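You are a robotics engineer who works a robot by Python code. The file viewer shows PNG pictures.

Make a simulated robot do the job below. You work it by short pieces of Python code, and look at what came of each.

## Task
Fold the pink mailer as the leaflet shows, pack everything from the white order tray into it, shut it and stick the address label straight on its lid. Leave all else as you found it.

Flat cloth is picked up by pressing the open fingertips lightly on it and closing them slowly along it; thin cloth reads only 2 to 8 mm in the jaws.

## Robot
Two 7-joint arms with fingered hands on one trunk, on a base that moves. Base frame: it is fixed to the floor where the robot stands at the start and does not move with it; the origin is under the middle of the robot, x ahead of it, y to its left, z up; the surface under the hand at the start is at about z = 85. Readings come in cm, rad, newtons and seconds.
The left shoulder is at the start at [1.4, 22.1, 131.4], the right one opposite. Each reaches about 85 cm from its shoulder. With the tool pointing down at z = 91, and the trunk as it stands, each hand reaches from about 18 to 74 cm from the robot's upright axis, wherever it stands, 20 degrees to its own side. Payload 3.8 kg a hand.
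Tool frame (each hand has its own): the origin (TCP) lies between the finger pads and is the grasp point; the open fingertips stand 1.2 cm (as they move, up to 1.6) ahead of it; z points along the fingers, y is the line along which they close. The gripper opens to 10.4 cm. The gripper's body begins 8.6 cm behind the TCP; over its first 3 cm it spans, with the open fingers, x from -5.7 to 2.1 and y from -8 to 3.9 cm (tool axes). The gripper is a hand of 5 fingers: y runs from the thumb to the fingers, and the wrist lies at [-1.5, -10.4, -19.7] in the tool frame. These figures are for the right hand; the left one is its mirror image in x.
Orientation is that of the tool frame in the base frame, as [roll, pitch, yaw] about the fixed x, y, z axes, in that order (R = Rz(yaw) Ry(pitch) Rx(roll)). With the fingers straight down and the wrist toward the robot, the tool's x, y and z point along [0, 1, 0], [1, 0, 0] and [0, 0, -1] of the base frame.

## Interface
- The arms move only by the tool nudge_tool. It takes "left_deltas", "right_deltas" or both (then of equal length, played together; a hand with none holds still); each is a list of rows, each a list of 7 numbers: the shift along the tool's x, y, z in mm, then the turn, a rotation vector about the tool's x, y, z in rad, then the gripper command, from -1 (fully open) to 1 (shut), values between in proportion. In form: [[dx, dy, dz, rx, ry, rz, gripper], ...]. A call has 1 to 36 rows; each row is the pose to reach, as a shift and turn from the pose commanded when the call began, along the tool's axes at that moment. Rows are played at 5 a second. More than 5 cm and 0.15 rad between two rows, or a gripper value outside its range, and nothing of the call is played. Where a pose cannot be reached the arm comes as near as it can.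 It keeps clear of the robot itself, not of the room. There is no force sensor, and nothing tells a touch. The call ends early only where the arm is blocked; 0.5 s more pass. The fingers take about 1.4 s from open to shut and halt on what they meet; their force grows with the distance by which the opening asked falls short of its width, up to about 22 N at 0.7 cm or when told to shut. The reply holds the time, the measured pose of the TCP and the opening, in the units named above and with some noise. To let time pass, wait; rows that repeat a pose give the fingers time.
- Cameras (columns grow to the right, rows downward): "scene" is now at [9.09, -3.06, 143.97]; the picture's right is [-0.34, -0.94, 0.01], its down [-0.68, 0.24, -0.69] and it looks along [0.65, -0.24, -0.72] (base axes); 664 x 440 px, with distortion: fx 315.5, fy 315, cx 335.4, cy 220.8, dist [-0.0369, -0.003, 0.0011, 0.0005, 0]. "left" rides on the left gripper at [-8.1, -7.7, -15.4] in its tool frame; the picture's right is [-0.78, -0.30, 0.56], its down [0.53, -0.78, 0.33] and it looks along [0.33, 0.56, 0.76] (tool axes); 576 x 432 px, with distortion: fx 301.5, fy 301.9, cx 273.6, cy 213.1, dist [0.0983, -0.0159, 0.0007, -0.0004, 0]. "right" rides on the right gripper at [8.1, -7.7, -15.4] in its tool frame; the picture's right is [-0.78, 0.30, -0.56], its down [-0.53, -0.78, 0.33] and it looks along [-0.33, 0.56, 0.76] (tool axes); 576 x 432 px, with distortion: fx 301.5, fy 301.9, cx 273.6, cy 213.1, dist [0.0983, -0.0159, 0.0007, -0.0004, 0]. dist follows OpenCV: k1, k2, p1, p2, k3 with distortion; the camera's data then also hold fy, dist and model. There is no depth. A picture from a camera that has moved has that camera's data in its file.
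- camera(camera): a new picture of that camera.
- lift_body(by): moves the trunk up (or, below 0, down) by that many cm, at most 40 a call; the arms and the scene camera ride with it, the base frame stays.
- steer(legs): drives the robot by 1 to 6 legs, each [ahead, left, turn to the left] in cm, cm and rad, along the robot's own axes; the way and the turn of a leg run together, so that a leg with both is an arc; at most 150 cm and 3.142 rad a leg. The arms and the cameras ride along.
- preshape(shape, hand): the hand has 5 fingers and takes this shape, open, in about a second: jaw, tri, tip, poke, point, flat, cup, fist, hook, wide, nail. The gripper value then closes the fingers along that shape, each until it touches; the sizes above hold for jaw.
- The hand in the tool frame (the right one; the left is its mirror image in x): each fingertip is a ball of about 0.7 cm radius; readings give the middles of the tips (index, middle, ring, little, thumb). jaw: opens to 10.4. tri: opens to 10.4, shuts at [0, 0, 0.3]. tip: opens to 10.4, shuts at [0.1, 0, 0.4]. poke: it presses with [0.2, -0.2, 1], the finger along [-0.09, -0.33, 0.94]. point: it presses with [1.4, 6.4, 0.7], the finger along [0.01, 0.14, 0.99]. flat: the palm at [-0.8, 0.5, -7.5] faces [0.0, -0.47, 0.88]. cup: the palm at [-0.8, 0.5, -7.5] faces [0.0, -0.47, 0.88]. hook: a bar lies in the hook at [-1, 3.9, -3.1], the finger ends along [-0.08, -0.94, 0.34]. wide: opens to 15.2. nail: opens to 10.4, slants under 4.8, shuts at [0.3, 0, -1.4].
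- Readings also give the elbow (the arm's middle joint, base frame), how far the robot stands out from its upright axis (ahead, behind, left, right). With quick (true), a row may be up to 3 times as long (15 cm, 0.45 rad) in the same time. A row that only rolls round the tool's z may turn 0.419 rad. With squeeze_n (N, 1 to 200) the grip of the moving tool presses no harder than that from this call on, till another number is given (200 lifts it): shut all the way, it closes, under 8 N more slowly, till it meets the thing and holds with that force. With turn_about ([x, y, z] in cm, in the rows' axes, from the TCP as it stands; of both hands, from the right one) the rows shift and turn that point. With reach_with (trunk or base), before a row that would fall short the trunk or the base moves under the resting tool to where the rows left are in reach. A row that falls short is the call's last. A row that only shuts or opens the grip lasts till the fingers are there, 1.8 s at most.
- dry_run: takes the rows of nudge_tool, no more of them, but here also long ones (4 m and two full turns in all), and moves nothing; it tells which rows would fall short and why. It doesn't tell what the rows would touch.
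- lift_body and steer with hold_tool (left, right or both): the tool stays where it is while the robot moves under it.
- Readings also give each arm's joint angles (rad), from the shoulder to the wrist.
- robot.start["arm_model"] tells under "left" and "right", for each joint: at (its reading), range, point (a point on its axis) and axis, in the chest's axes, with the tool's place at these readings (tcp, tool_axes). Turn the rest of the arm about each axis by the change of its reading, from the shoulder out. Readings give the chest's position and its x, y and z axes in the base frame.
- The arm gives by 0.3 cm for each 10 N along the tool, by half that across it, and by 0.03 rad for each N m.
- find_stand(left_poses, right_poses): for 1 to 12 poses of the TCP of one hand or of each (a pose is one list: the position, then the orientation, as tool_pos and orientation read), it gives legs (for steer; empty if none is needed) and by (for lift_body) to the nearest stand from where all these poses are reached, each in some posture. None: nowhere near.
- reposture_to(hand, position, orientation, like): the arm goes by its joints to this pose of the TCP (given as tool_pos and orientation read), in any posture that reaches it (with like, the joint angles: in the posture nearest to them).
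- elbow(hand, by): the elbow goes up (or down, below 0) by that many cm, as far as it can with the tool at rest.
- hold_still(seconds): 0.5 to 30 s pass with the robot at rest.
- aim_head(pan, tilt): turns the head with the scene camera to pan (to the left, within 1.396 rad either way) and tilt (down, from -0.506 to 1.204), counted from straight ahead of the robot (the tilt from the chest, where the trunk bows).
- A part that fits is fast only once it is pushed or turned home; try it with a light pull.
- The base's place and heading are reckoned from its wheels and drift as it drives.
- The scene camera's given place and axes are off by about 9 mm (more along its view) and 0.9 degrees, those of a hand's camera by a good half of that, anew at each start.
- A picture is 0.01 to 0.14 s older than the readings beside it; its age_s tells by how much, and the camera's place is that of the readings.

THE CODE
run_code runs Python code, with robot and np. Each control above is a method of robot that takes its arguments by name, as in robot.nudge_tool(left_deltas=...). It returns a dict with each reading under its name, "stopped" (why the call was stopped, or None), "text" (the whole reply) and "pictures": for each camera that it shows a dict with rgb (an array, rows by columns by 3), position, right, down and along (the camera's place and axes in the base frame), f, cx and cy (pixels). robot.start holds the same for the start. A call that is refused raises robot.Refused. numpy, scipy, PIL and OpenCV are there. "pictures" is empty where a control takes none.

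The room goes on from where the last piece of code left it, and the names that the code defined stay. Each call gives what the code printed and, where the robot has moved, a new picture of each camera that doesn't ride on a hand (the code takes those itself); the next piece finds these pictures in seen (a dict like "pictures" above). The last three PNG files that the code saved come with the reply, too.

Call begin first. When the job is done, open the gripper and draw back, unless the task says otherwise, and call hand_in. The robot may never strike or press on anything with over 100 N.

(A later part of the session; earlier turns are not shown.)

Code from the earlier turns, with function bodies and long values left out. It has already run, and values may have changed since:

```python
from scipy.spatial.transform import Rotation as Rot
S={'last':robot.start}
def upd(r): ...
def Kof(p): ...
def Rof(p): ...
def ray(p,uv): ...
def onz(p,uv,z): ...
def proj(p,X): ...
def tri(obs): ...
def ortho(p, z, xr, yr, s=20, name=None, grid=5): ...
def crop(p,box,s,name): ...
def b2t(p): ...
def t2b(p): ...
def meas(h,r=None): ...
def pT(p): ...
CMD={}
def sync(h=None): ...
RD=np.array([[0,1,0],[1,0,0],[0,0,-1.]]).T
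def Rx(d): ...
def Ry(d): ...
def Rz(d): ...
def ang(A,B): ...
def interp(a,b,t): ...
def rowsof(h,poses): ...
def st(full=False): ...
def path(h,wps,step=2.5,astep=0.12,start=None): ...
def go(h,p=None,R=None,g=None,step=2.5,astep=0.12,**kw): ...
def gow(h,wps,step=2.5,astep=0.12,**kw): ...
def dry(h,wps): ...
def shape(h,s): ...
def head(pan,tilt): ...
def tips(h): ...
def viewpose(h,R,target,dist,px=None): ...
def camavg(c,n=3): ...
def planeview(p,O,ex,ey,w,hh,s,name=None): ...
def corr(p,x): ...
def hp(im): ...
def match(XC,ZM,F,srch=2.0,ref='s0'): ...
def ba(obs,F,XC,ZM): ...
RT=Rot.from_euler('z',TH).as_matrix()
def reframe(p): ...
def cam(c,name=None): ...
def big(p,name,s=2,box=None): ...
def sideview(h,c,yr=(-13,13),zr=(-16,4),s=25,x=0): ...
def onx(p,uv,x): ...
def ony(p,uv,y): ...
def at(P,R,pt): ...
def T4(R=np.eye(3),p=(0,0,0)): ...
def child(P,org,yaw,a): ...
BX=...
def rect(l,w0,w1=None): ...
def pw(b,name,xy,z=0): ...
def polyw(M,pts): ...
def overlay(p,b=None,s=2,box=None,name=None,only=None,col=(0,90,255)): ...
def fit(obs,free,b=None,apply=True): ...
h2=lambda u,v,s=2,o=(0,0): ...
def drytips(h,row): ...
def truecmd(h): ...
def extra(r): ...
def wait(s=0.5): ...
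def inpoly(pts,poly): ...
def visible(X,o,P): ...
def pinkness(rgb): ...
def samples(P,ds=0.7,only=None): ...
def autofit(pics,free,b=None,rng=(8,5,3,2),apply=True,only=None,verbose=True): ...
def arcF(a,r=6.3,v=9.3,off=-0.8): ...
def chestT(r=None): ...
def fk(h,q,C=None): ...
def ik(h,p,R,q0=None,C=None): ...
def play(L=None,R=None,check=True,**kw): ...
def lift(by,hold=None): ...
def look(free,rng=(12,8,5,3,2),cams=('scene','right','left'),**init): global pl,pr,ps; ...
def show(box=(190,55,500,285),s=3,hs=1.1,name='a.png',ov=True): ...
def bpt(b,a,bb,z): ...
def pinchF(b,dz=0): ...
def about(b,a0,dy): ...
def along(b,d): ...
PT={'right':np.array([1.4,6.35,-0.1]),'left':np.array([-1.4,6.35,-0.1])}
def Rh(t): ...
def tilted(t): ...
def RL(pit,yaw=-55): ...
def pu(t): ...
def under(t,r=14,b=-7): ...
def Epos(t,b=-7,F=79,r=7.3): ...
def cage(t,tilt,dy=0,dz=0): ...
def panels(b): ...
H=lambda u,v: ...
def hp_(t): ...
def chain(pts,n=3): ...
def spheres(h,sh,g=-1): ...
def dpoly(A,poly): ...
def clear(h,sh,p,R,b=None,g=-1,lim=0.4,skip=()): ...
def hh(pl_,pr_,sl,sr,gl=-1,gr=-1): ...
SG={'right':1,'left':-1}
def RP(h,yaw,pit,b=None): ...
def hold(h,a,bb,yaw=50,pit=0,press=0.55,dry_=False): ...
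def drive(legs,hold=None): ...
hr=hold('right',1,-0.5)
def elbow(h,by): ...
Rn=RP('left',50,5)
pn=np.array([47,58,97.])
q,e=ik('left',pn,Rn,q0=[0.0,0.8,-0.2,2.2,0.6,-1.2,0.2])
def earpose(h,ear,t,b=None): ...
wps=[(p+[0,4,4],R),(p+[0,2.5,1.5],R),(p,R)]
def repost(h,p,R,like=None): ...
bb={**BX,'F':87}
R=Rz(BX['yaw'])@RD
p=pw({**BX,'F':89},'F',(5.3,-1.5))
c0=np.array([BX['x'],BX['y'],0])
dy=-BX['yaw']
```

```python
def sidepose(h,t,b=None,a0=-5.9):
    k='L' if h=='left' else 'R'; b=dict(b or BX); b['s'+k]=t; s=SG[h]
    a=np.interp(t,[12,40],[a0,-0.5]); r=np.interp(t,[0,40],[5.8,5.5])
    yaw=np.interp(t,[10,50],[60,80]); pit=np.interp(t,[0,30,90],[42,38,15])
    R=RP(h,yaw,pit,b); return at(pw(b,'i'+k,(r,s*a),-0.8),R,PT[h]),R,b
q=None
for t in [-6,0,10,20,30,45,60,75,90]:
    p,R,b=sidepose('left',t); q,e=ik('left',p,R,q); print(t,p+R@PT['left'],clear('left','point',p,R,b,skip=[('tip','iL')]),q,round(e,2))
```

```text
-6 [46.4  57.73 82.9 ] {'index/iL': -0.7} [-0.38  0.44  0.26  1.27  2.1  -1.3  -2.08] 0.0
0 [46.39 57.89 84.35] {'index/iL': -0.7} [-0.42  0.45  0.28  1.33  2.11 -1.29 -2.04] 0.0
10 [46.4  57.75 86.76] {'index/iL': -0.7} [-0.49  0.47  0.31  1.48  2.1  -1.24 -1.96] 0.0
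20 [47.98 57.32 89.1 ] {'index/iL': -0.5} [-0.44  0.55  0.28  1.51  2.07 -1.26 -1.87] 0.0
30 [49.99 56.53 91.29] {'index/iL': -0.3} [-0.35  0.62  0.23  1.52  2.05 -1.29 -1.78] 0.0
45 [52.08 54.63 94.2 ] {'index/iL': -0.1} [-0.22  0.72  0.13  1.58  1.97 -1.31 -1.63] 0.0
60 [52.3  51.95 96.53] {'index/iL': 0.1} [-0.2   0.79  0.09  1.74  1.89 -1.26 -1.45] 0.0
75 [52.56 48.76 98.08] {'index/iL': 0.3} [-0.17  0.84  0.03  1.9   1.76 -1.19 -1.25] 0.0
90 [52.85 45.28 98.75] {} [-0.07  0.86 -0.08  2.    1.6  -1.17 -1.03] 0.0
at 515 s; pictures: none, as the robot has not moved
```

```python
hr=hold('right',-1,3,yaw=60,press=0.7)
p,R,_=sidepose('left',-9)
d=RP('left',60,0)[:,1]
wps=[((46,60,99),RP('left',55,10)),(p-4.5*d+[0,0,7],R),(p-4.5*d,R),(p,R)]
print([c for c in (clear('left','point',q[0],q[1]) for q in path('left',wps,1.5)) if c])
gow('left',wps,step=2)
play(L=[(*sidepose('left',t)[:2],-1.) for t in np.arange(-7,46,2.5)]); st(True)
look(['x','y','yaw','sL','pL'],sL=46); show(box=(130,30,470,310),s=2.4,hs=0.8)
```

```text
[]
left [51.87 60.19 90.84] err [0.   0.13 0.01] angerr 0.004 w 9.6 point elb [ 16.18  71.52 106.01]
   q [-0.171, 0.569, 0.243, 1.58, 1.803, -1.45, -1.576] z [ 0.15 -0.51 -0.85] y [ 0.24 -0.81  0.53]
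right [51.65 29.5  85.53] err [-0.06  0.12  0.43] angerr 0.028 w 9.61 point elb [ 23.74  -2.7  105.29]
   q [0.211, 0.55, -0.731, 1.887, 0.799, -1.018, -0.429] z [ 0.01  0.03 -1.  ] y [0.43 0.9  0.03]
chest [ 13.05  33.07 130.39] [0.9275, -0.3734, -0.0184] base [15.72 32.83  0.  ] -0.01419999999999999 [-37.4, 8.3] [42.6, 33.7, 52.1, 43.3] t 529.3
{'x': 54.4, 'y': 32.95, 'yaw': 4.4, 'sL': 39.4, 'pL': 10.6} n 892 med 0.50
at 529 s; pictures: scene, a.png
```

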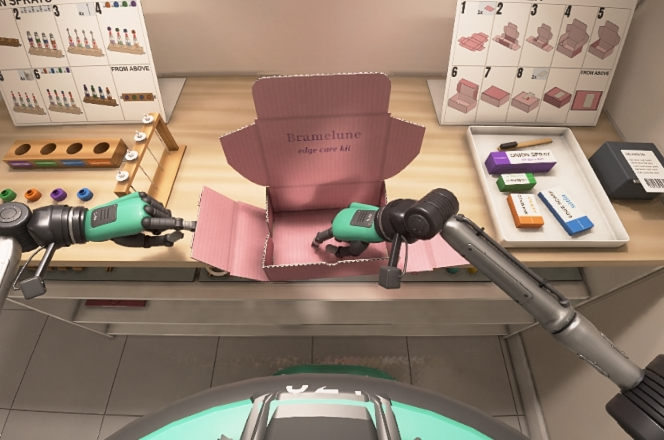

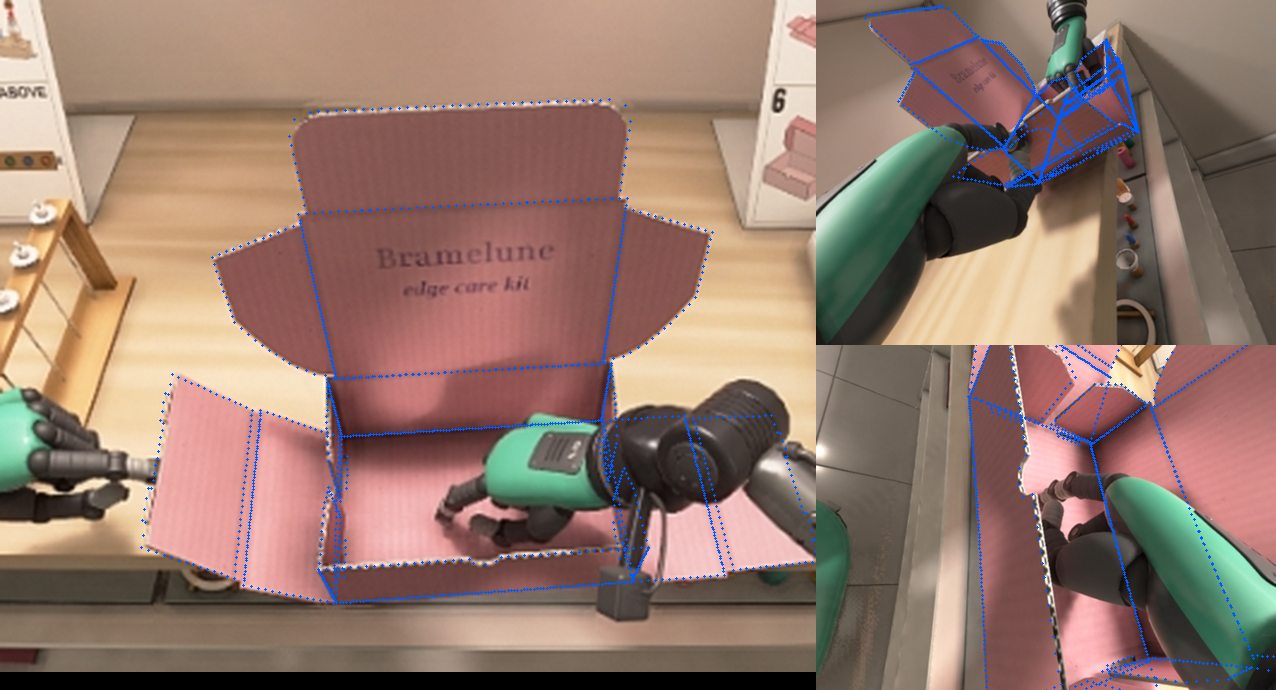

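```python
play(L=[(*sidepose('left',t)[:2],-1.) for t in np.arange(48,98,3)]); st()
look(['x','y','yaw','sL','pL','F','B'],sL=88,pL=18); show(box=(130,30,470,310),s=2.4,hs=0.8)
play(L=[(*sidepose('left',t)[:2],-1.) for t in np.arange(90,45,-5)]); go('left',CMD['left'][0]+[-2,4,2])
look(['x','y','yaw','sL','pL'],sL=55,pL=8); show(box=(130,30,470,310),s=2.4,hs=0.8,name='b.png')
```

```text
left [53.07 48.85 96.96] err [ 0.09 -0.26  0.02] angerr 0.006 w 9.6 point elb [ 19.32  72.57 106.94]
right [51.68 29.5  85.54] err [-0.02  0.11  0.44] angerr 0.029 w 0.0 point elb [ 23.74  -2.7  105.29]
{'x': 54.37, 'y': 32.99, 'yaw': 4.4, 'sL': 88.5, 'pL': 29.2, 'F': 90.4, 'B': 83.3} n 781 med 0.47
{'x': 54.35, 'y': 32.97, 'yaw': 4.5, 'sL': 57.4, 'pL': 6.5} n 887 med 0.50
at 536 s; pictures: scene, a.png, b.png
```

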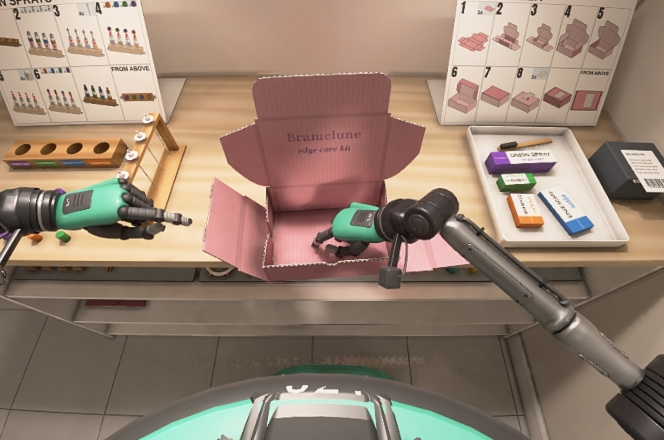

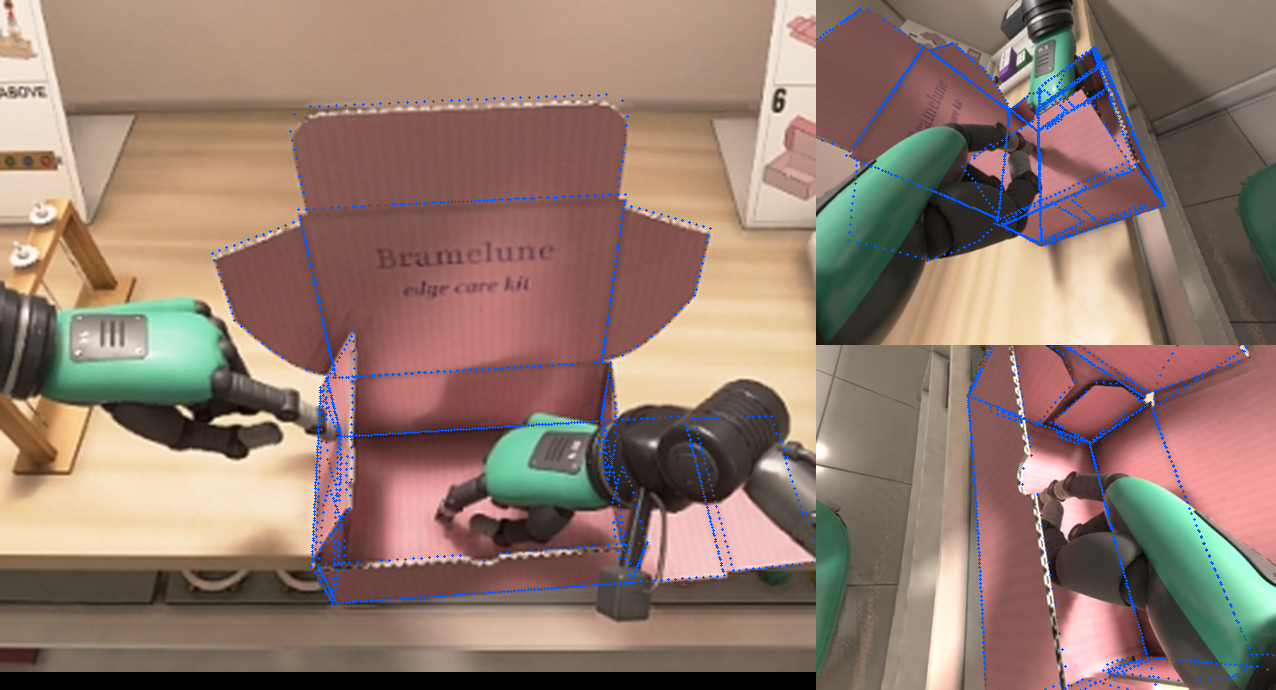

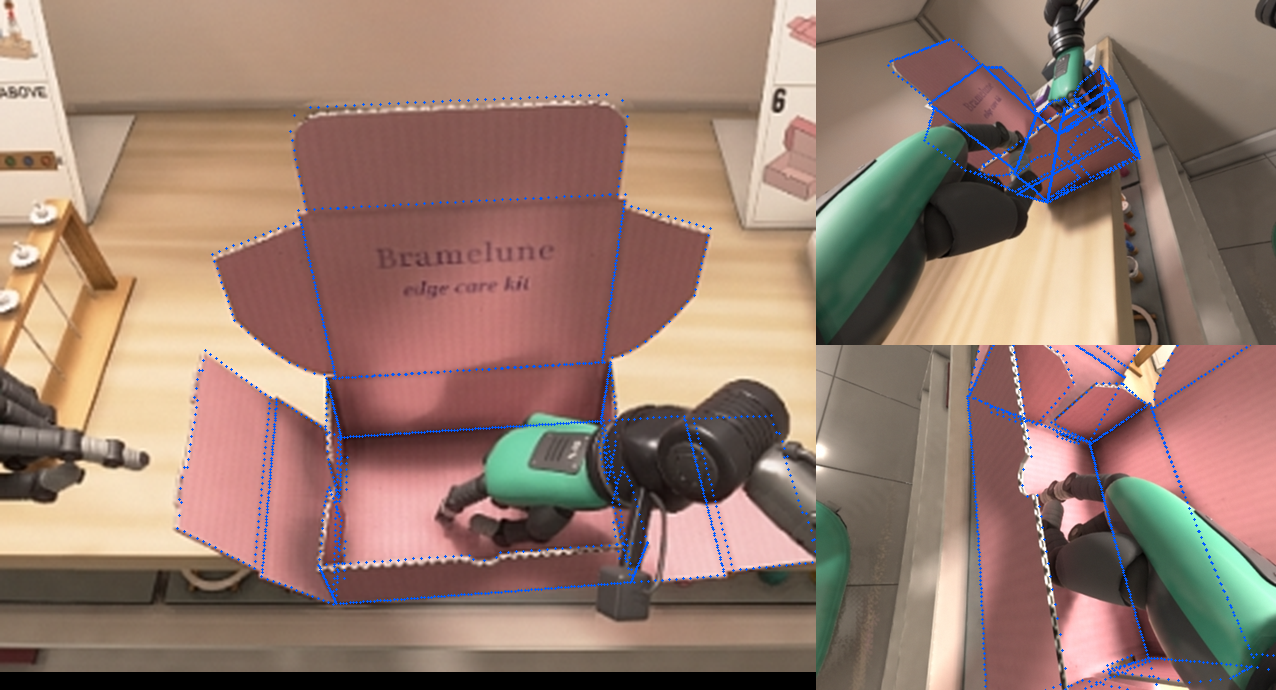

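```python
go('right',hr[0]-[0,0,0.12])
R=RP('left',25,-3); B1=dict(BX)
def pushF(d): return at(bpt(B1,-8.5+d,10.3,3.5),R,PT['left'])
wps=[((47,60,95),RP('left',55,10)),(pushF(-2.5)+[0,3,3],RP('left',35,0)),(pushF(-1.2),R)]
print([c for c in (clear('left','point',q[0],q[1]) for q in path('left',wps,1.5)) if c],hh((pushF(1),R),CMD['right'],'point','point'))
gow('left',wps,step=2); go('left',pushF(1.2),step=0.3); go('left',pushF(-1.5))
look(['x','y','yaw','sL','F','B'],yaw=-2,x=54,rng=(16,10,6,3,2)); show(box=(170,30,510,310),s=2.4,hs=0.8); print(pw(BX,'iR',(7.1,-7.15)),pw(BX,'iR',(7.1,7.15)),S['last']['left_joint angles'])
```

```text
[{'index/iL': 0.1}, {'tip/iL': 0.0, 'index/iL': -0.6}, {'tip/iL': -0.6, 'index/iL': -0.6}, {'tip/iL': -0.4, 'index/iL': 0.1}] 8.73063526776187
Traceback (most recent call last):
  File "code87", line 7, in <module>
    gow('left',wps,step=2); go('left',pushF(1.2),step=0.3); go('left',pushF(-1.5))
    ~~~^^^^^^^^^^^^^^^^^^^
  File "code4", line 73, in gow
    return play(**{h[0].upper():path(h,wps,step,astep)},**kw)
  File "code38", line 29, in play
    if 'every row is in reach' not in tx.split('\n')[0] or 'fall short' in tx: raise RuntimeError('dry: '+tx.split('fingertips')[0][:500])
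                                                                               ^^^^^^^^^^^^^^^^^^^^^^^^^^^^^^^^^^^^^^^^^^^^^^^^^^^^^^^^^^^
RuntimeError: dry: left hand would fall short: row 10, 11, 12, 13, 14, 15, 16 (row 10: joint 4 at its end (1 is at the shoulder); short by 0.5 cm and 0.017 rad; another posture of the arm reaches the last pose; with reach_with the robot looks for a place from which the rows are in reach)
left
at 537 s; pictures: scene
```

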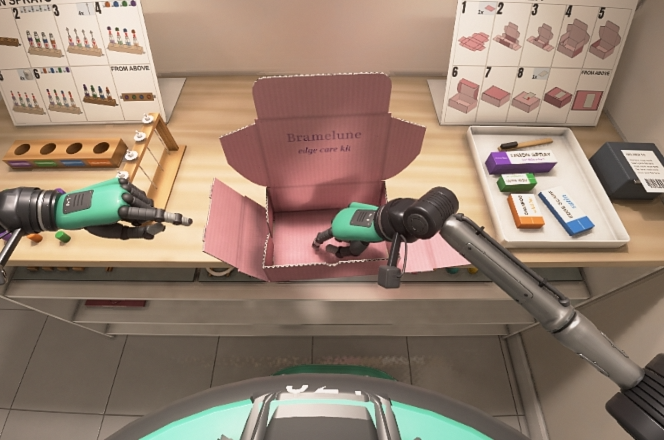

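```python
def safe(h,wps,sh='point',skip=(),lim=0.15,b=None,g=None,**kw):
    bad=[c for c in (clear(h,sh,q[0],q[1],b,g=q[2],lim=lim,skip=skip) for q in path(h,wps,1.0)) if c]
    if bad: raise RuntimeError('clearance '+str(bad[:4]))
    gow(h,wps,**{'step':2,**kw})
R=RP('left',80,28)
def pushF(d): return at(bpt(B1,-8.5+d,13.4,4.6),R,PT['left'])
print(clear('left','point',pushF(0),R,lim=1))
safe('left',[(pushF(-2)+[0,7,1],R),(pushF(-1.5),R)]); go('left',pushF(1.7),step=0.3); go('left',pushF(-1.5))
look(['x','y','yaw','sL','F','B'],yaw=-3,x=54,rng=(16,10,6,3,2)); show(box=(170,30,510,310),s=2.4,hs=0.8); print(pw(BX,'iR',(7.1,-7.15)),pw(BX,'iR',(7.1,7.15)),S['last']['left_joint angles'])
```

```text
{'tip/sL': 0.6, 'index/sL': 0.5, 'index/pL': 0.7, 'index/iL': 0.6}
{'x': 54.55, 'y': 32.86, 'yaw': 3.0, 'sL': 54.9, 'F': 87.4, 'B': 83.7} n 853 med 0.50
[48.83  5.57 85.15] [63.11  6.32 85.15] [-0.468, 0.438, 0.182, 1.892, 1.625, -1.297, -1.578]
at 543 s; pictures: scene, a.png
```

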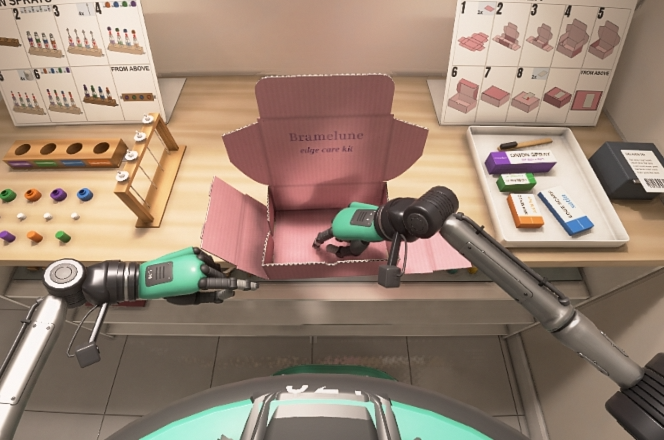

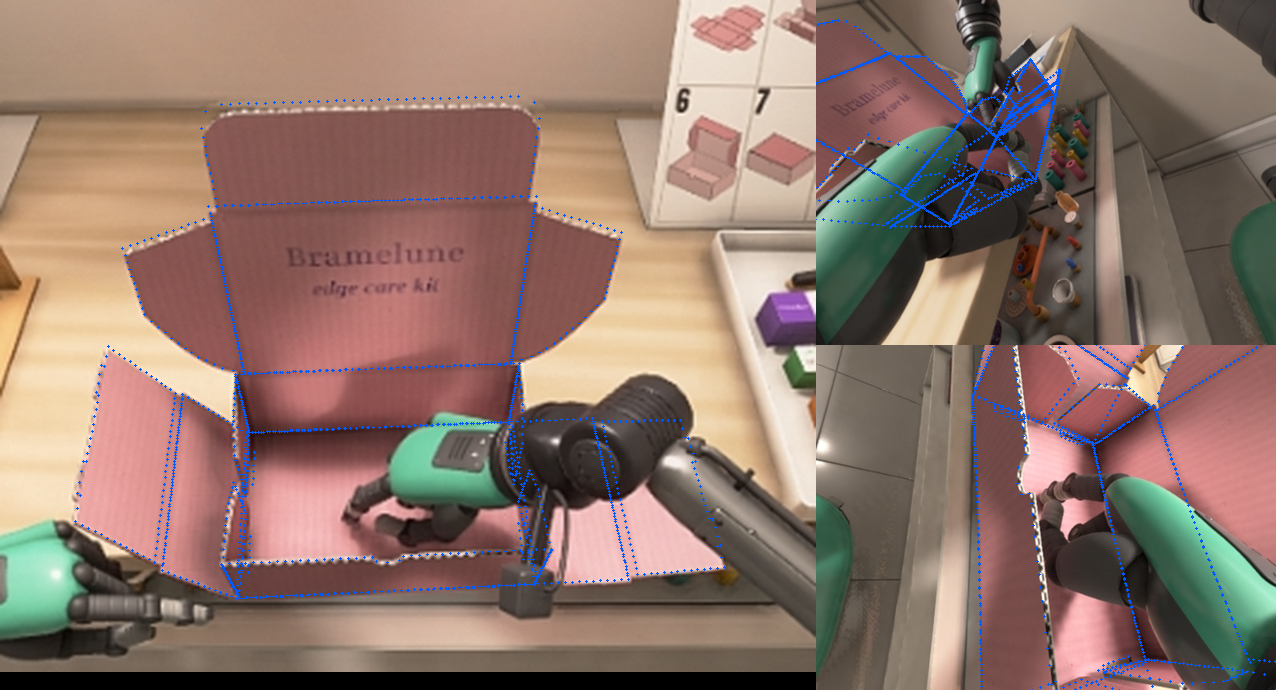

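```python
go('left',pushF(1.0)); go('left',pushF(3.1),step=0.3); st(); go('left',pushF(-1.5))
look(['x','y','yaw','sL','F','B'],yaw=-2,rng=(16,10,6,3,2)); show(box=(170,30,510,310),s=2.4,hs=0.8); print(pw(BX,'iR',(7.1,-7.15)),pw(BX,'iR',(7.1,7.15)))
```

```text
left [47.91 51.72 86.78] err [0.03 0.09 0.1 ] angerr 0.004 w 0.02 point elb [ 12.29  68.25 104.69]
right [51.68 29.36 85.79] err [-0.02 -0.03  0.11] angerr 0.009 w 0.0 point elb [ 23.97  -2.54 105.33]
{'x': 54.69, 'y': 32.87, 'yaw': -0.9, 'sL': 54.2, 'F': 87.3, 'B': 83.9} n 844 med 0.51
[47.13  6.04 85.15] [61.42  5.82 85.15]
at 547 s; pictures: scene, a.png
```

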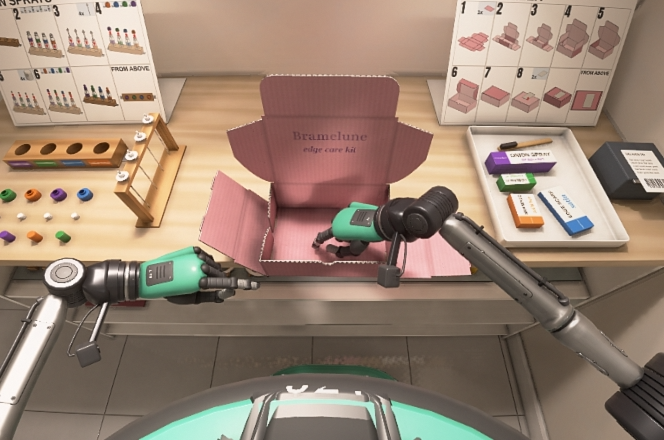

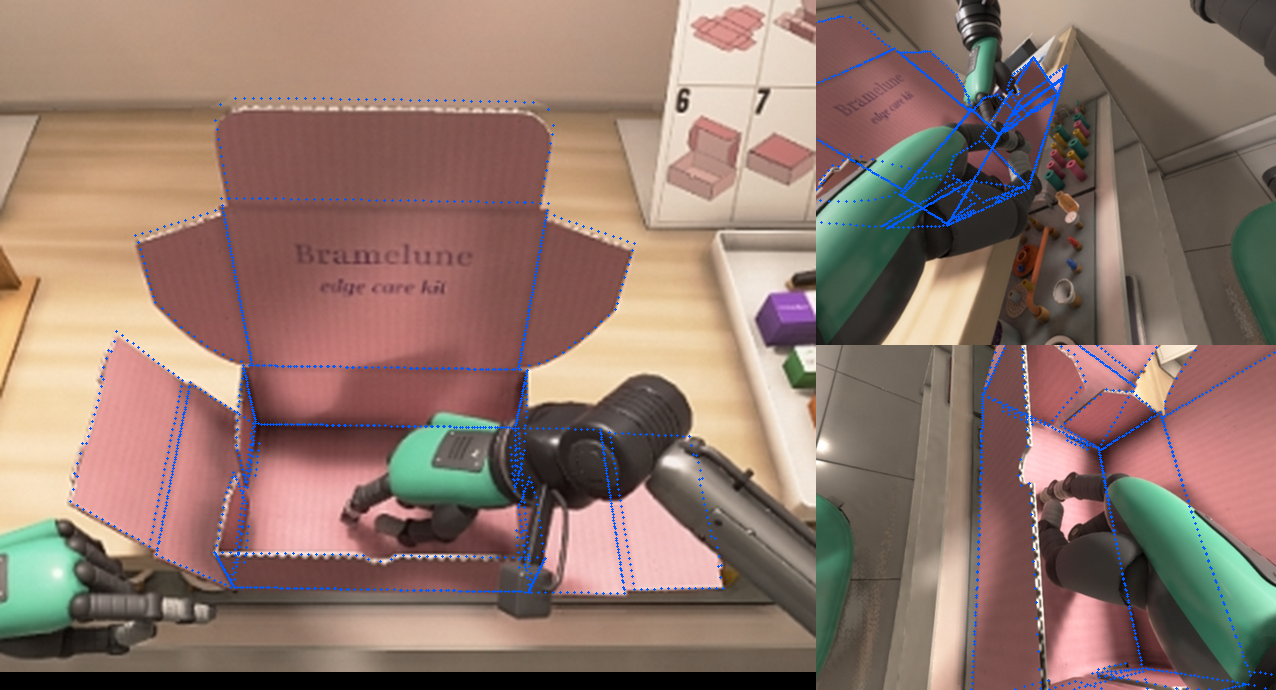

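```python
safe('right',[(hr[0]+[0,0,3],),(hr[0]+[-1,-2,11],),((50,10,100),)],skip=[('tip','base'),('tip','table')])
safe('left',[(pushF(-3)+[0,8,3],),((46,60,102),RP('left',65,10)),((50,46,104),RP('left',55,0))])
hl=hold('left',-1,-3,yaw=58,press=0.7)
def sidepose(h,t,b=None,a0=-6.1):
    k='L' if h=='left' else 'R'; b=dict(b or BX); b['s'+k]=t; s=SG[h]
    a=np.interp(t,[12,40],[a0,-0.5]); r=np.interp(t,[0,40],[5.8,5.5])
    yaw=np.interp(t,[8,50],[42,80]); pit=np.interp(t,[0,30,90],[42,36,15])
    R=RP(h,yaw,pit,b); return at(pw(b,'i'+k,(r,s*a),-0.8),R,PT[h]),R,b
q=None
for t in [-9,0,10,20,30,45,60,75,95]:
    p,R,b=sidepose('right',t); q,e=ik('right',p,R,q); print(t,p+R@PT['right'],clear('right','point',p,R,b,lim=1,skip=[('tip','iR'),('index','iR')]),q,round(e,2))
```

```text
-9 [48.2   7.62 82.19] {'tip/table': 0.9, 'fingers/table': 0.4} [-0.43  0.29  0.34  1.36  2.05 -1.14 -2.06] 0.0
0 [48.2   7.32 84.35] {'tip/table': 1.0, 'fingers/table': 0.4} [-0.48  0.3   0.36  1.46  2.05 -1.12 -2.  ] 0.0
10 [48.2   7.47 86.76] {} [-0.53  0.34  0.36  1.58  2.02 -1.08 -1.89] 0.0
20 [49.81  8.   89.1 ] {'fingers/tray': 0.9} [-0.44  0.47  0.31  1.58  1.99 -1.15 -1.79] 0.0
30 [51.82  8.92 91.29] {'fingers/tray': 0.3} [-0.3   0.58  0.22  1.54  1.96 -1.24 -1.7 ] 0.0
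45 [53.85 10.95 94.2 ] {} [-0.04  0.69  0.05  1.48  1.89 -1.39 -1.6 ] 0.0
60 [53.89 13.64 96.53] {} [ 0.02  0.73 -0.01  1.61  1.81 -1.39 -1.46] 0.0
75 [53.94 16.84 98.08] {} [ 0.04  0.76 -0.06  1.76  1.71 -1.34 -1.28] 0.0
95 [54.02 21.52 98.77] {} [ 0.11  0.74 -0.17  1.89  1.55 -1.31 -1.07] 0.0
at 558 s; pictures: scene
```

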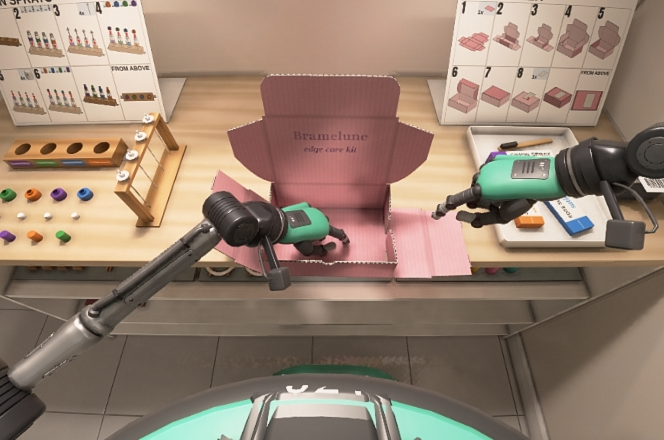

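```python
def sidepose(h,t,b=None,a0=-6.1):
    k='L' if h=='left' else 'R'; b=dict(b or BX); b['s'+k]=t; s=SG[h]
    a=np.interp(t,[20,50],[a0,-0.5]); r=np.interp(t,[0,40],[5.8,5.5])
    yaw=np.interp(t,[15,60],[35,80]); pit=np.interp(t,[0,30,90],[42,34,15])
    R=RP(h,yaw,pit,b); return at(pw(b,'i'+k,(r,s*a),-0.8),R,PT[h]),R,b
print([clear('right','point',*sidepose('right',t),lim=1,skip=[('tip','iR'),('index','iR')]) for t in range(-9,60,8)])
p,R,_=sidepose('right',-9); d=RP('right',35,0)[:,1]
safe('right',[((46,3,97),RP('right',55,12)),(p-4.5*d+[0,0,7],R),(p-4.5*d,R),(p,R)])
play(R=[(*sidepose('right',t)[:2],-1.) for t in np.arange(-7,46,2.5)]); st()
look(['x','y','yaw','sR','pR'],sR=40,pR=10); show(box=(190,30,530,310),s=2.4,hs=0.8)
```

```text
[{'tip/table': 0.9}, {'tip/table': 0.9}, {}, {}, {}, {}, {}, {}, {}]
left [51.82 36.04 85.69] err [ 0.25 -0.01  0.59] angerr 0.027 w 9.61 point elb [ 23.96  69.17 105.04]
right [51.88  5.44 91.18] err [-0.04 -0.04  0.07] angerr 0.002 w 9.62 point elb [ 13.21  -9.76 109.92]
{'x': 54.53, 'y': 32.83, 'yaw': -0.7, 'sR': 36.6, 'pR': 18.4} n 971 med 0.49
at 568 s; pictures: scene, a.png
```

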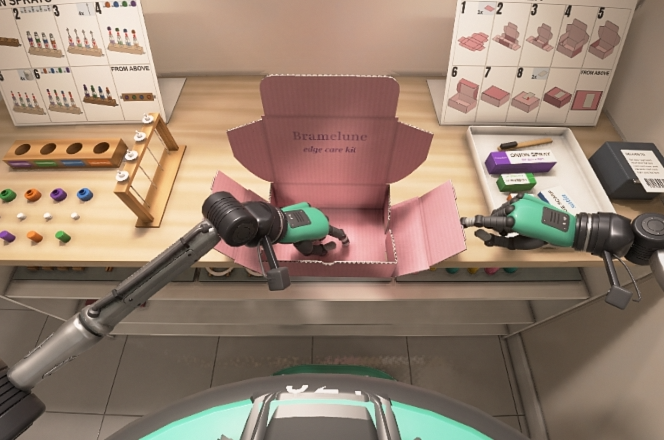

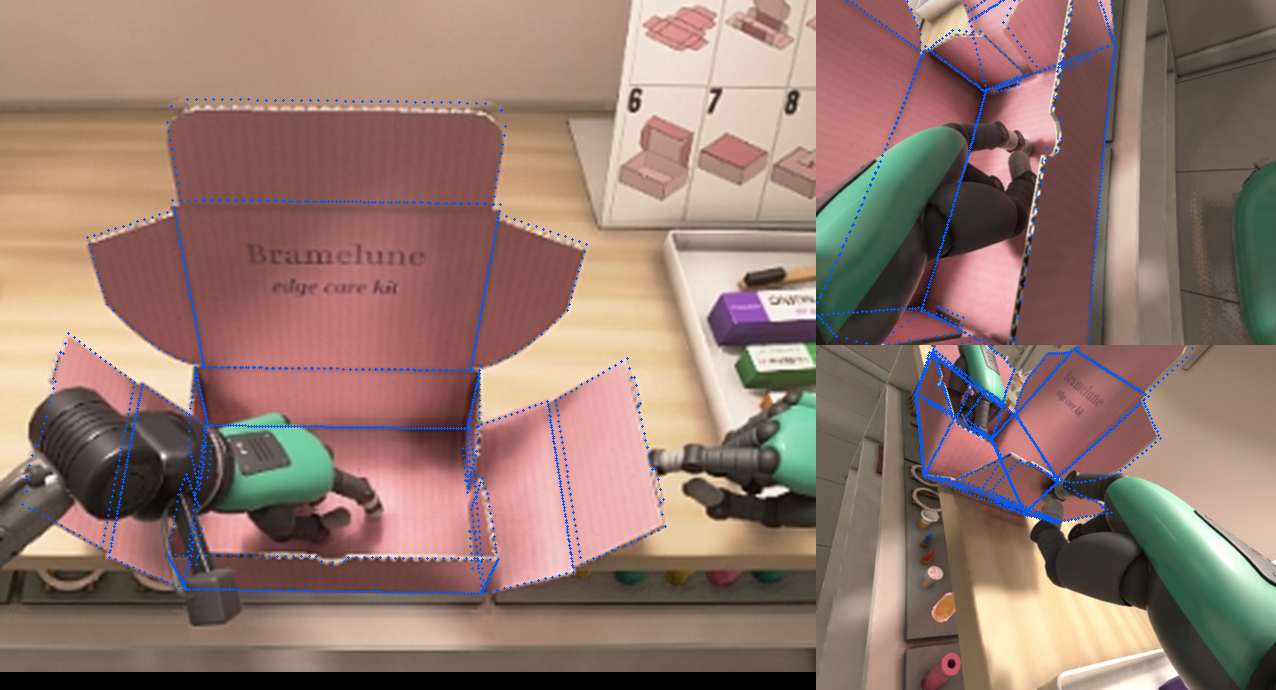

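```python
play(R=[(*sidepose('right',t)[:2],-1.) for t in np.arange(48,100,3)])
look(['x','y','yaw','sR','pR','F','B'],sR=88,pR=30)
play(R=[(*sidepose('right',t)[:2],-1.) for t in np.arange(90,45,-5)]); go('right',CMD['right'][0]+[-2,-4,3]); go('right',(52,2,101),RP('right',80,10))
shape('right','jaw'); wait(1); go('right',g=-0.12)
go('left',hl[0]+[0,0,1.2]); p,R=hold('left',0,0.8,yaw=58,dry_=True); go('left',p+[0,0,1.2],R); go('left',p-[0,0,0.6],step=0.6); hl=(p,R)
look(['x','y','yaw','sR','pR','F','B'],sR=57,pR=8); show(box=(190,30,530,310),s=2.4,hs=0.8); print(S['last']['right_fingertips'])
def rollpose(h,s_,phi,b=None,r=5.0,a=-0.8,extra=0.0):
    k='L' if h=='left' else 'R'; b=dict(b or BX); b['s'+k]=s_; b['p'+k]=b['i'+k]=phi/2; sg=SG[h]
    F=pw(b,'i'+k,(r,sg*a),-0.8)
    B_=panels(b)['base'][0]; f=(np.linalg.inv(B_)@np.r_[F,1])[:3]     # a,b,z in base
    inb=sg*f[1]
    if phi<=80 or s_<89: sp=7.1; pit=20
    else:
        pit=np.interp(phi,[90,120,150,180],[19,4,-4,0]); sp=min(7.1,(inb+12.65)/np.cos(np.radians(pit)))
    g=float(np.clip((6.5-sp)/5.3,-1,1)); R=RP(h,90,pit,b)
    return at(F,R,(0,sp/2,0.35)),R,g,b
q=None
for s_,phi in [(50,8),(70,15),(90,20),(90,50),(90,80),(90,100),(90,120),(90,150),(90,170),(90,180)]:
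    p,R,g,b=rollpose('right',s_,phi); q,e=ik('right',p,R,q); print(s_,phi,p,round(g,2),clear('right','jaw',p,R,b,g=g,lim=0.2),round(hh(hl,(p,R),'point','jaw',-1,g),1),q[3:6],round(e,2))
```

```text
{'x': 54.52, 'y': 32.77, 'yaw': -0.8, 'sR': 90.6, 'pR': 36.0, 'F': 90.0, 'B': 85.0} n 822 med 0.51
{'x': 54.6, 'y': 32.76, 'yaw': -0.9, 'sR': 55.1, 'pR': 16.6, 'F': 89.3, 'B': 85.5} n 1007 med 0.49
[[0.56, 3.55, 0.4], [-1.05, 3.58, 0.35], [-2.74, 3.74, -0.04], [-4.37, 3.88, -1.2], [0.06, -3.62, 0.31]]
50 8 [53.43  9.08 94.32] -0.11 {'tip/iR': 0.0, 'index/iR': -0.3, 'fingers/iR': -0.8} 21.1 [ 1.62  1.85 -1.42] 0.0
70 15 [53.5  13.67 96.82] -0.11 {'tip/iR': 0.0, 'fingers/iR': -0.1} 17.6 [ 1.75  1.8  -1.37] 0.0
90 20 [53.58 18.67 97.32] -0.11 {'tip/iR': 0.0, 'fingers/iR': -0.0} 13.4 [ 1.81  1.71 -1.31] 0.0
90 50 [53.62 21.22 96.12] -0.11 {'tip/iR': 0.0, 'fingers/iR': -0.0} 10.6 [ 1.81  1.66 -1.28] 0.0
90 80 [53.64 22.87 93.83] -0.11 {'tip/iR': 0.0, 'fingers/iR': -0.0} 8.1 [ 1.77  1.61 -1.24] 0.0
90 100 [53.65 23.33 92.4 ] -0.05 {'thumbtip/sR': 0.1, 'tip/iR': 0.0, 'fingers/iR': -0.0} 6.9 [ 1.78  1.49 -1.24] 0.0
90 120 [53.65 23.26 91.17] 0.03 {'thumbtip/sR': 0.1, 'tip/iR': 0.0, 'fingers/iR': -0.0} 6.6 [ 1.8   1.31 -1.29] 0.0
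90 150 [53.64 22.58 89.25] 0.31 {'thumbtip/sR': 0.1, 'tip/iR': 0.0, 'fingers/iR': -0.0} 6.7 [ 1.79  1.18 -1.32] 0.0
90 170 [53.63 21.81 88.12] 0.59 {'thumbtip/sR': 0.1, 'tip/iR': 0.0, 'fingers/iR': 0.0} 7.7 [ 1.76  1.23 -1.28] 0.0
90 180 [53.62 21.37 87.8 ] 0.75 {'thumbtip/sR': 0.1, 'tip/iR': 0.0, 'fingers/eBR': 0.0, 'fingers/iR': 0.0} 8.4 [ 1.75  1.26 -1.27] 0.0
at 583 s; pictures: scene, a.png
```

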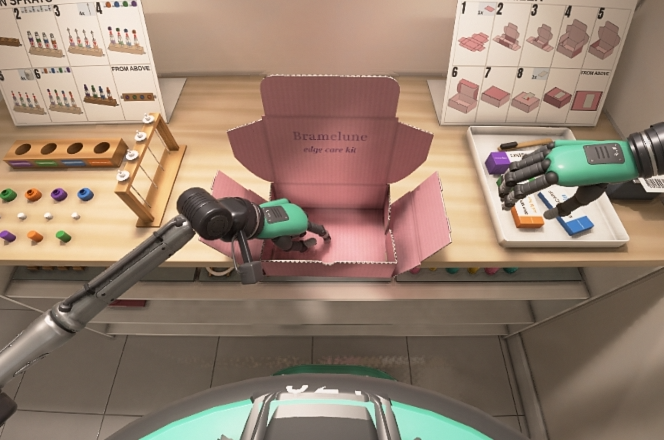

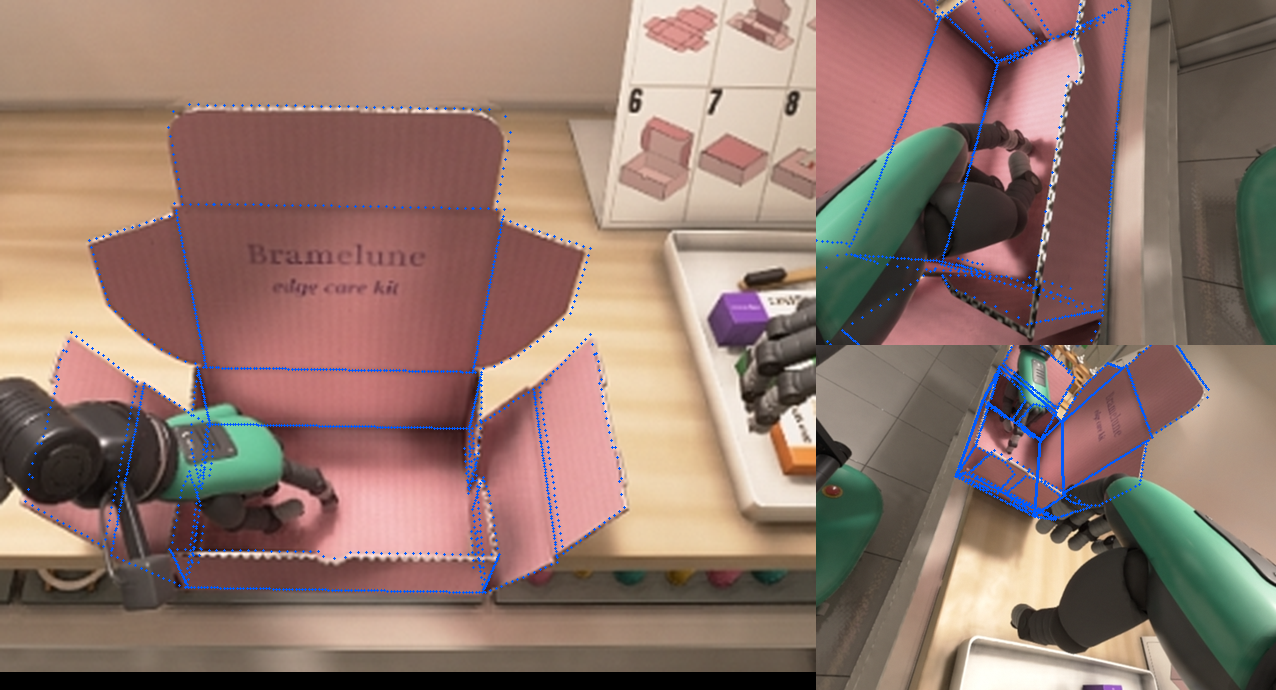

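```python
BX.update(pR=8,iR=8); B2=dict(BX)
p,R,g,_=rollpose('right',45,10,B2)
safe('right',[(p+[0,-3,3],R,g),(p+[0,-1,0],R,g)],'jaw')
seqr=[(s_,np.interp(s_,[45,90],[10,20])) for s_ in range(48,91,6)]+[(90,f) for f in range(26,97,7)]
play(R=[rollpose('right',s_,f,B2)[:3] for s_,f in seqr]); st(); print(S['last']['right_fingertips'])
look(['x','y','yaw','sR','pR','iR','F','B'],sR=90,pR=48,iR=48); show(box=(230,90,470,310),s=3.4,hs=1.0)
```

```text
left [52.59 39.61 85.55] err [ 0.14 -0.12  0.35] angerr 0.030 w 0.01 point elb [ 23.47  71.42 106.73]
right [53.56 23.35 92.87] err [-0.09  0.05  0.21] angerr 0.006 w 5.6 jaw elb [ 25.24  -6.33 108.42]
[[0.65, 3.43, 0.4], [-1.12, 3.43, 0.4], [-2.8, 3.47, -0.02], [-4.29, 3.74, -1.2], [0.06, -3.62, 0.31]]
{'x': 54.62, 'y': 32.76, 'yaw': -0.8, 'sR': 91.9, 'pR': 62.5, 'iR': 27.7, 'F': 89.8, 'B': 84.7} n 697 med 0.49
at 589 s; pictures: scene, a.png
```

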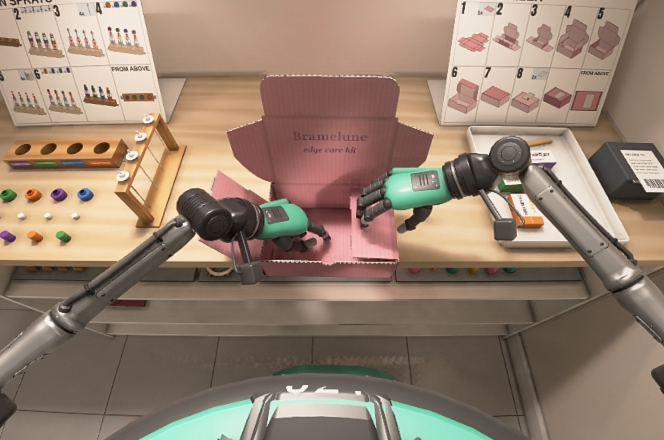

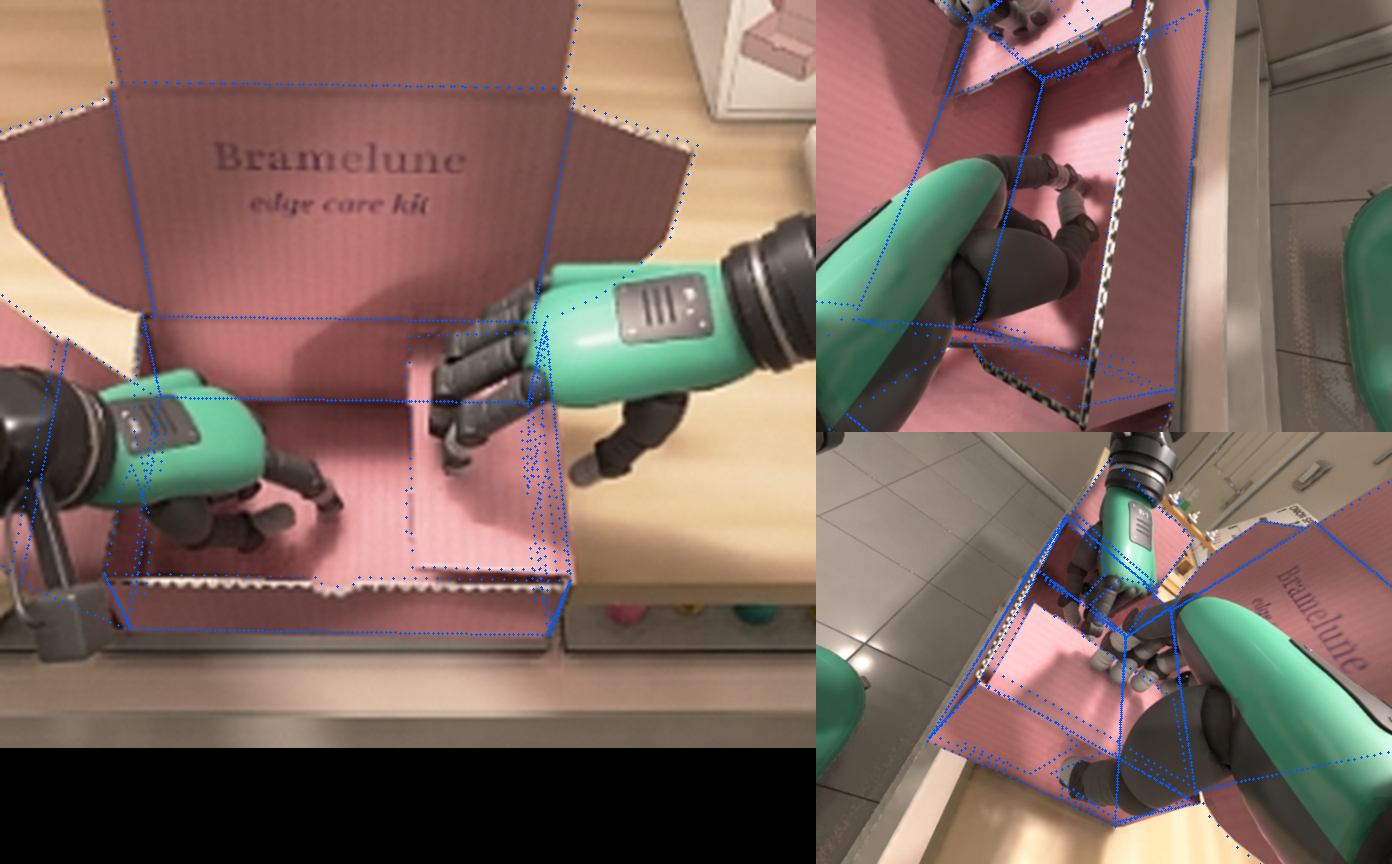

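```python
play(R=[rollpose('right',90,f,B2)[:3] for f in [103,110,117,124,131,138,144,150,150]]); st(); print(S['last']['right_fingertips'])
look(['x','y','yaw','sR','pR','iR','F','B'],sR=90,pR=80,iR=70); show(box=(230,90,470,310),s=3.4,hs=1.0,ov=False)
```

```text
left [52.57 39.56 85.54] err [ 0.12 -0.17  0.34] angerr 0.030 w 9.58 point elb [ 23.47  71.42 106.73]
right [53.57 22.61 89.34] err [-0.07  0.03  0.09] angerr 0.003 w 3.49 jaw elb [ 28.08  -5.63 108.79]
[[0.65, 2.42, 0.46], [-1.09, 2.59, 0.39], [-2.83, 2.31, -0.03], [-4.26, 2.24, -1.17], [0.13, -2.14, 0.27]]
{'x': 54.61, 'y': 32.77, 'yaw': -1.0, 'sR': 90.6, 'pR': 86.6, 'iR': 60.6, 'F': 89.8, 'B': 87.8} n 556 med 0.45
at 592 s; pictures: scene, a.png
```

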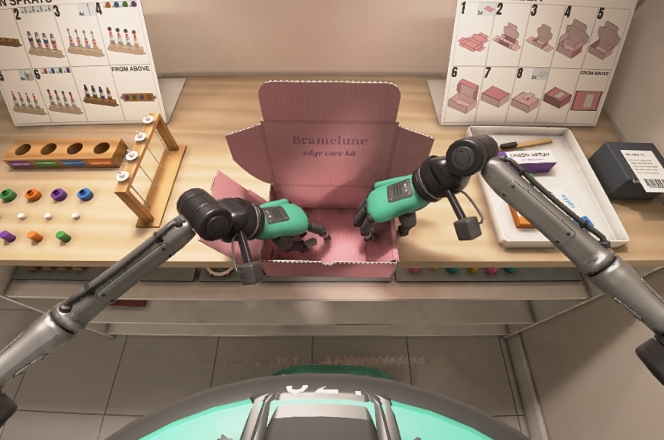

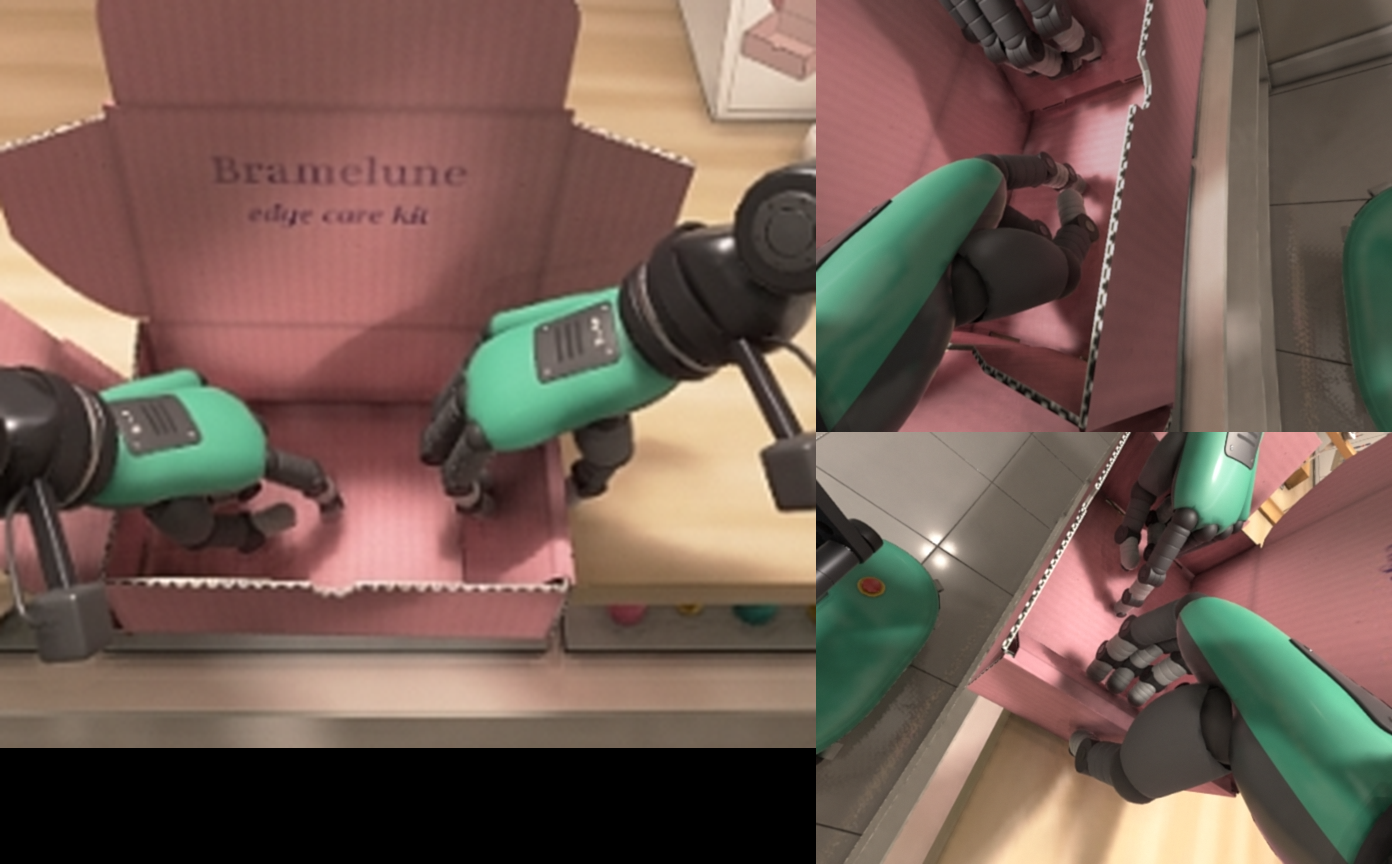

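```python
play(R=[rollpose('right',90,f,B2)[:3] for f in [156,162,168,174,180,180]]); print(S['last']['right_fingertips'],S['last']['right_grip_width'])
go('right',g=1); wait(1); st(); print(S['last']['right_fingertips'])
look(None); show(box=(230,90,470,310),s=3.4,hs=1.0,ov=False)
go('right',g=0.35); wait(1)
look(['x','y','yaw','sR','pR','iR','F','B'],sR=90,pR=90,iR=88); show(box=(230,90,470,310),s=3.4,hs=1.0,ov=False,name='b.png')
```

```text
[[0.61, 2.01, 0.45], [-1.14, 2.09, 0.36], [-2.86, 1.94, -0.02], [-4.33, 1.82, -1.24], [0.15, -1.23, 0.12]] 2.6
left [52.58 39.63 85.55] err [ 0.13 -0.1   0.35] angerr 0.030 w 0.03 point elb [ 23.41  71.04 106.63]
right [53.66 21.76 88.52] err [0.05 0.39 0.72] angerr 0.015 w 2.52 jaw elb [ 26.91  -6.14 108.76]
[[0.43, 1.99, 0.22], [-1.09, 2.04, 0.31], [-2.86, 1.94, -0.02], [-4.33, 1.82, -1.24], [0.07, -1.19, 0.1]]
{'x': 54.54, 'y': 32.73, 'yaw': -0.8, 'sR': 90.1, 'pR': 91.2, 'iR': 92.2, 'F': 89.6, 'B': 87.5} n 582 med 0.42
at 597 s; pictures: scene, a.png, b.png
```

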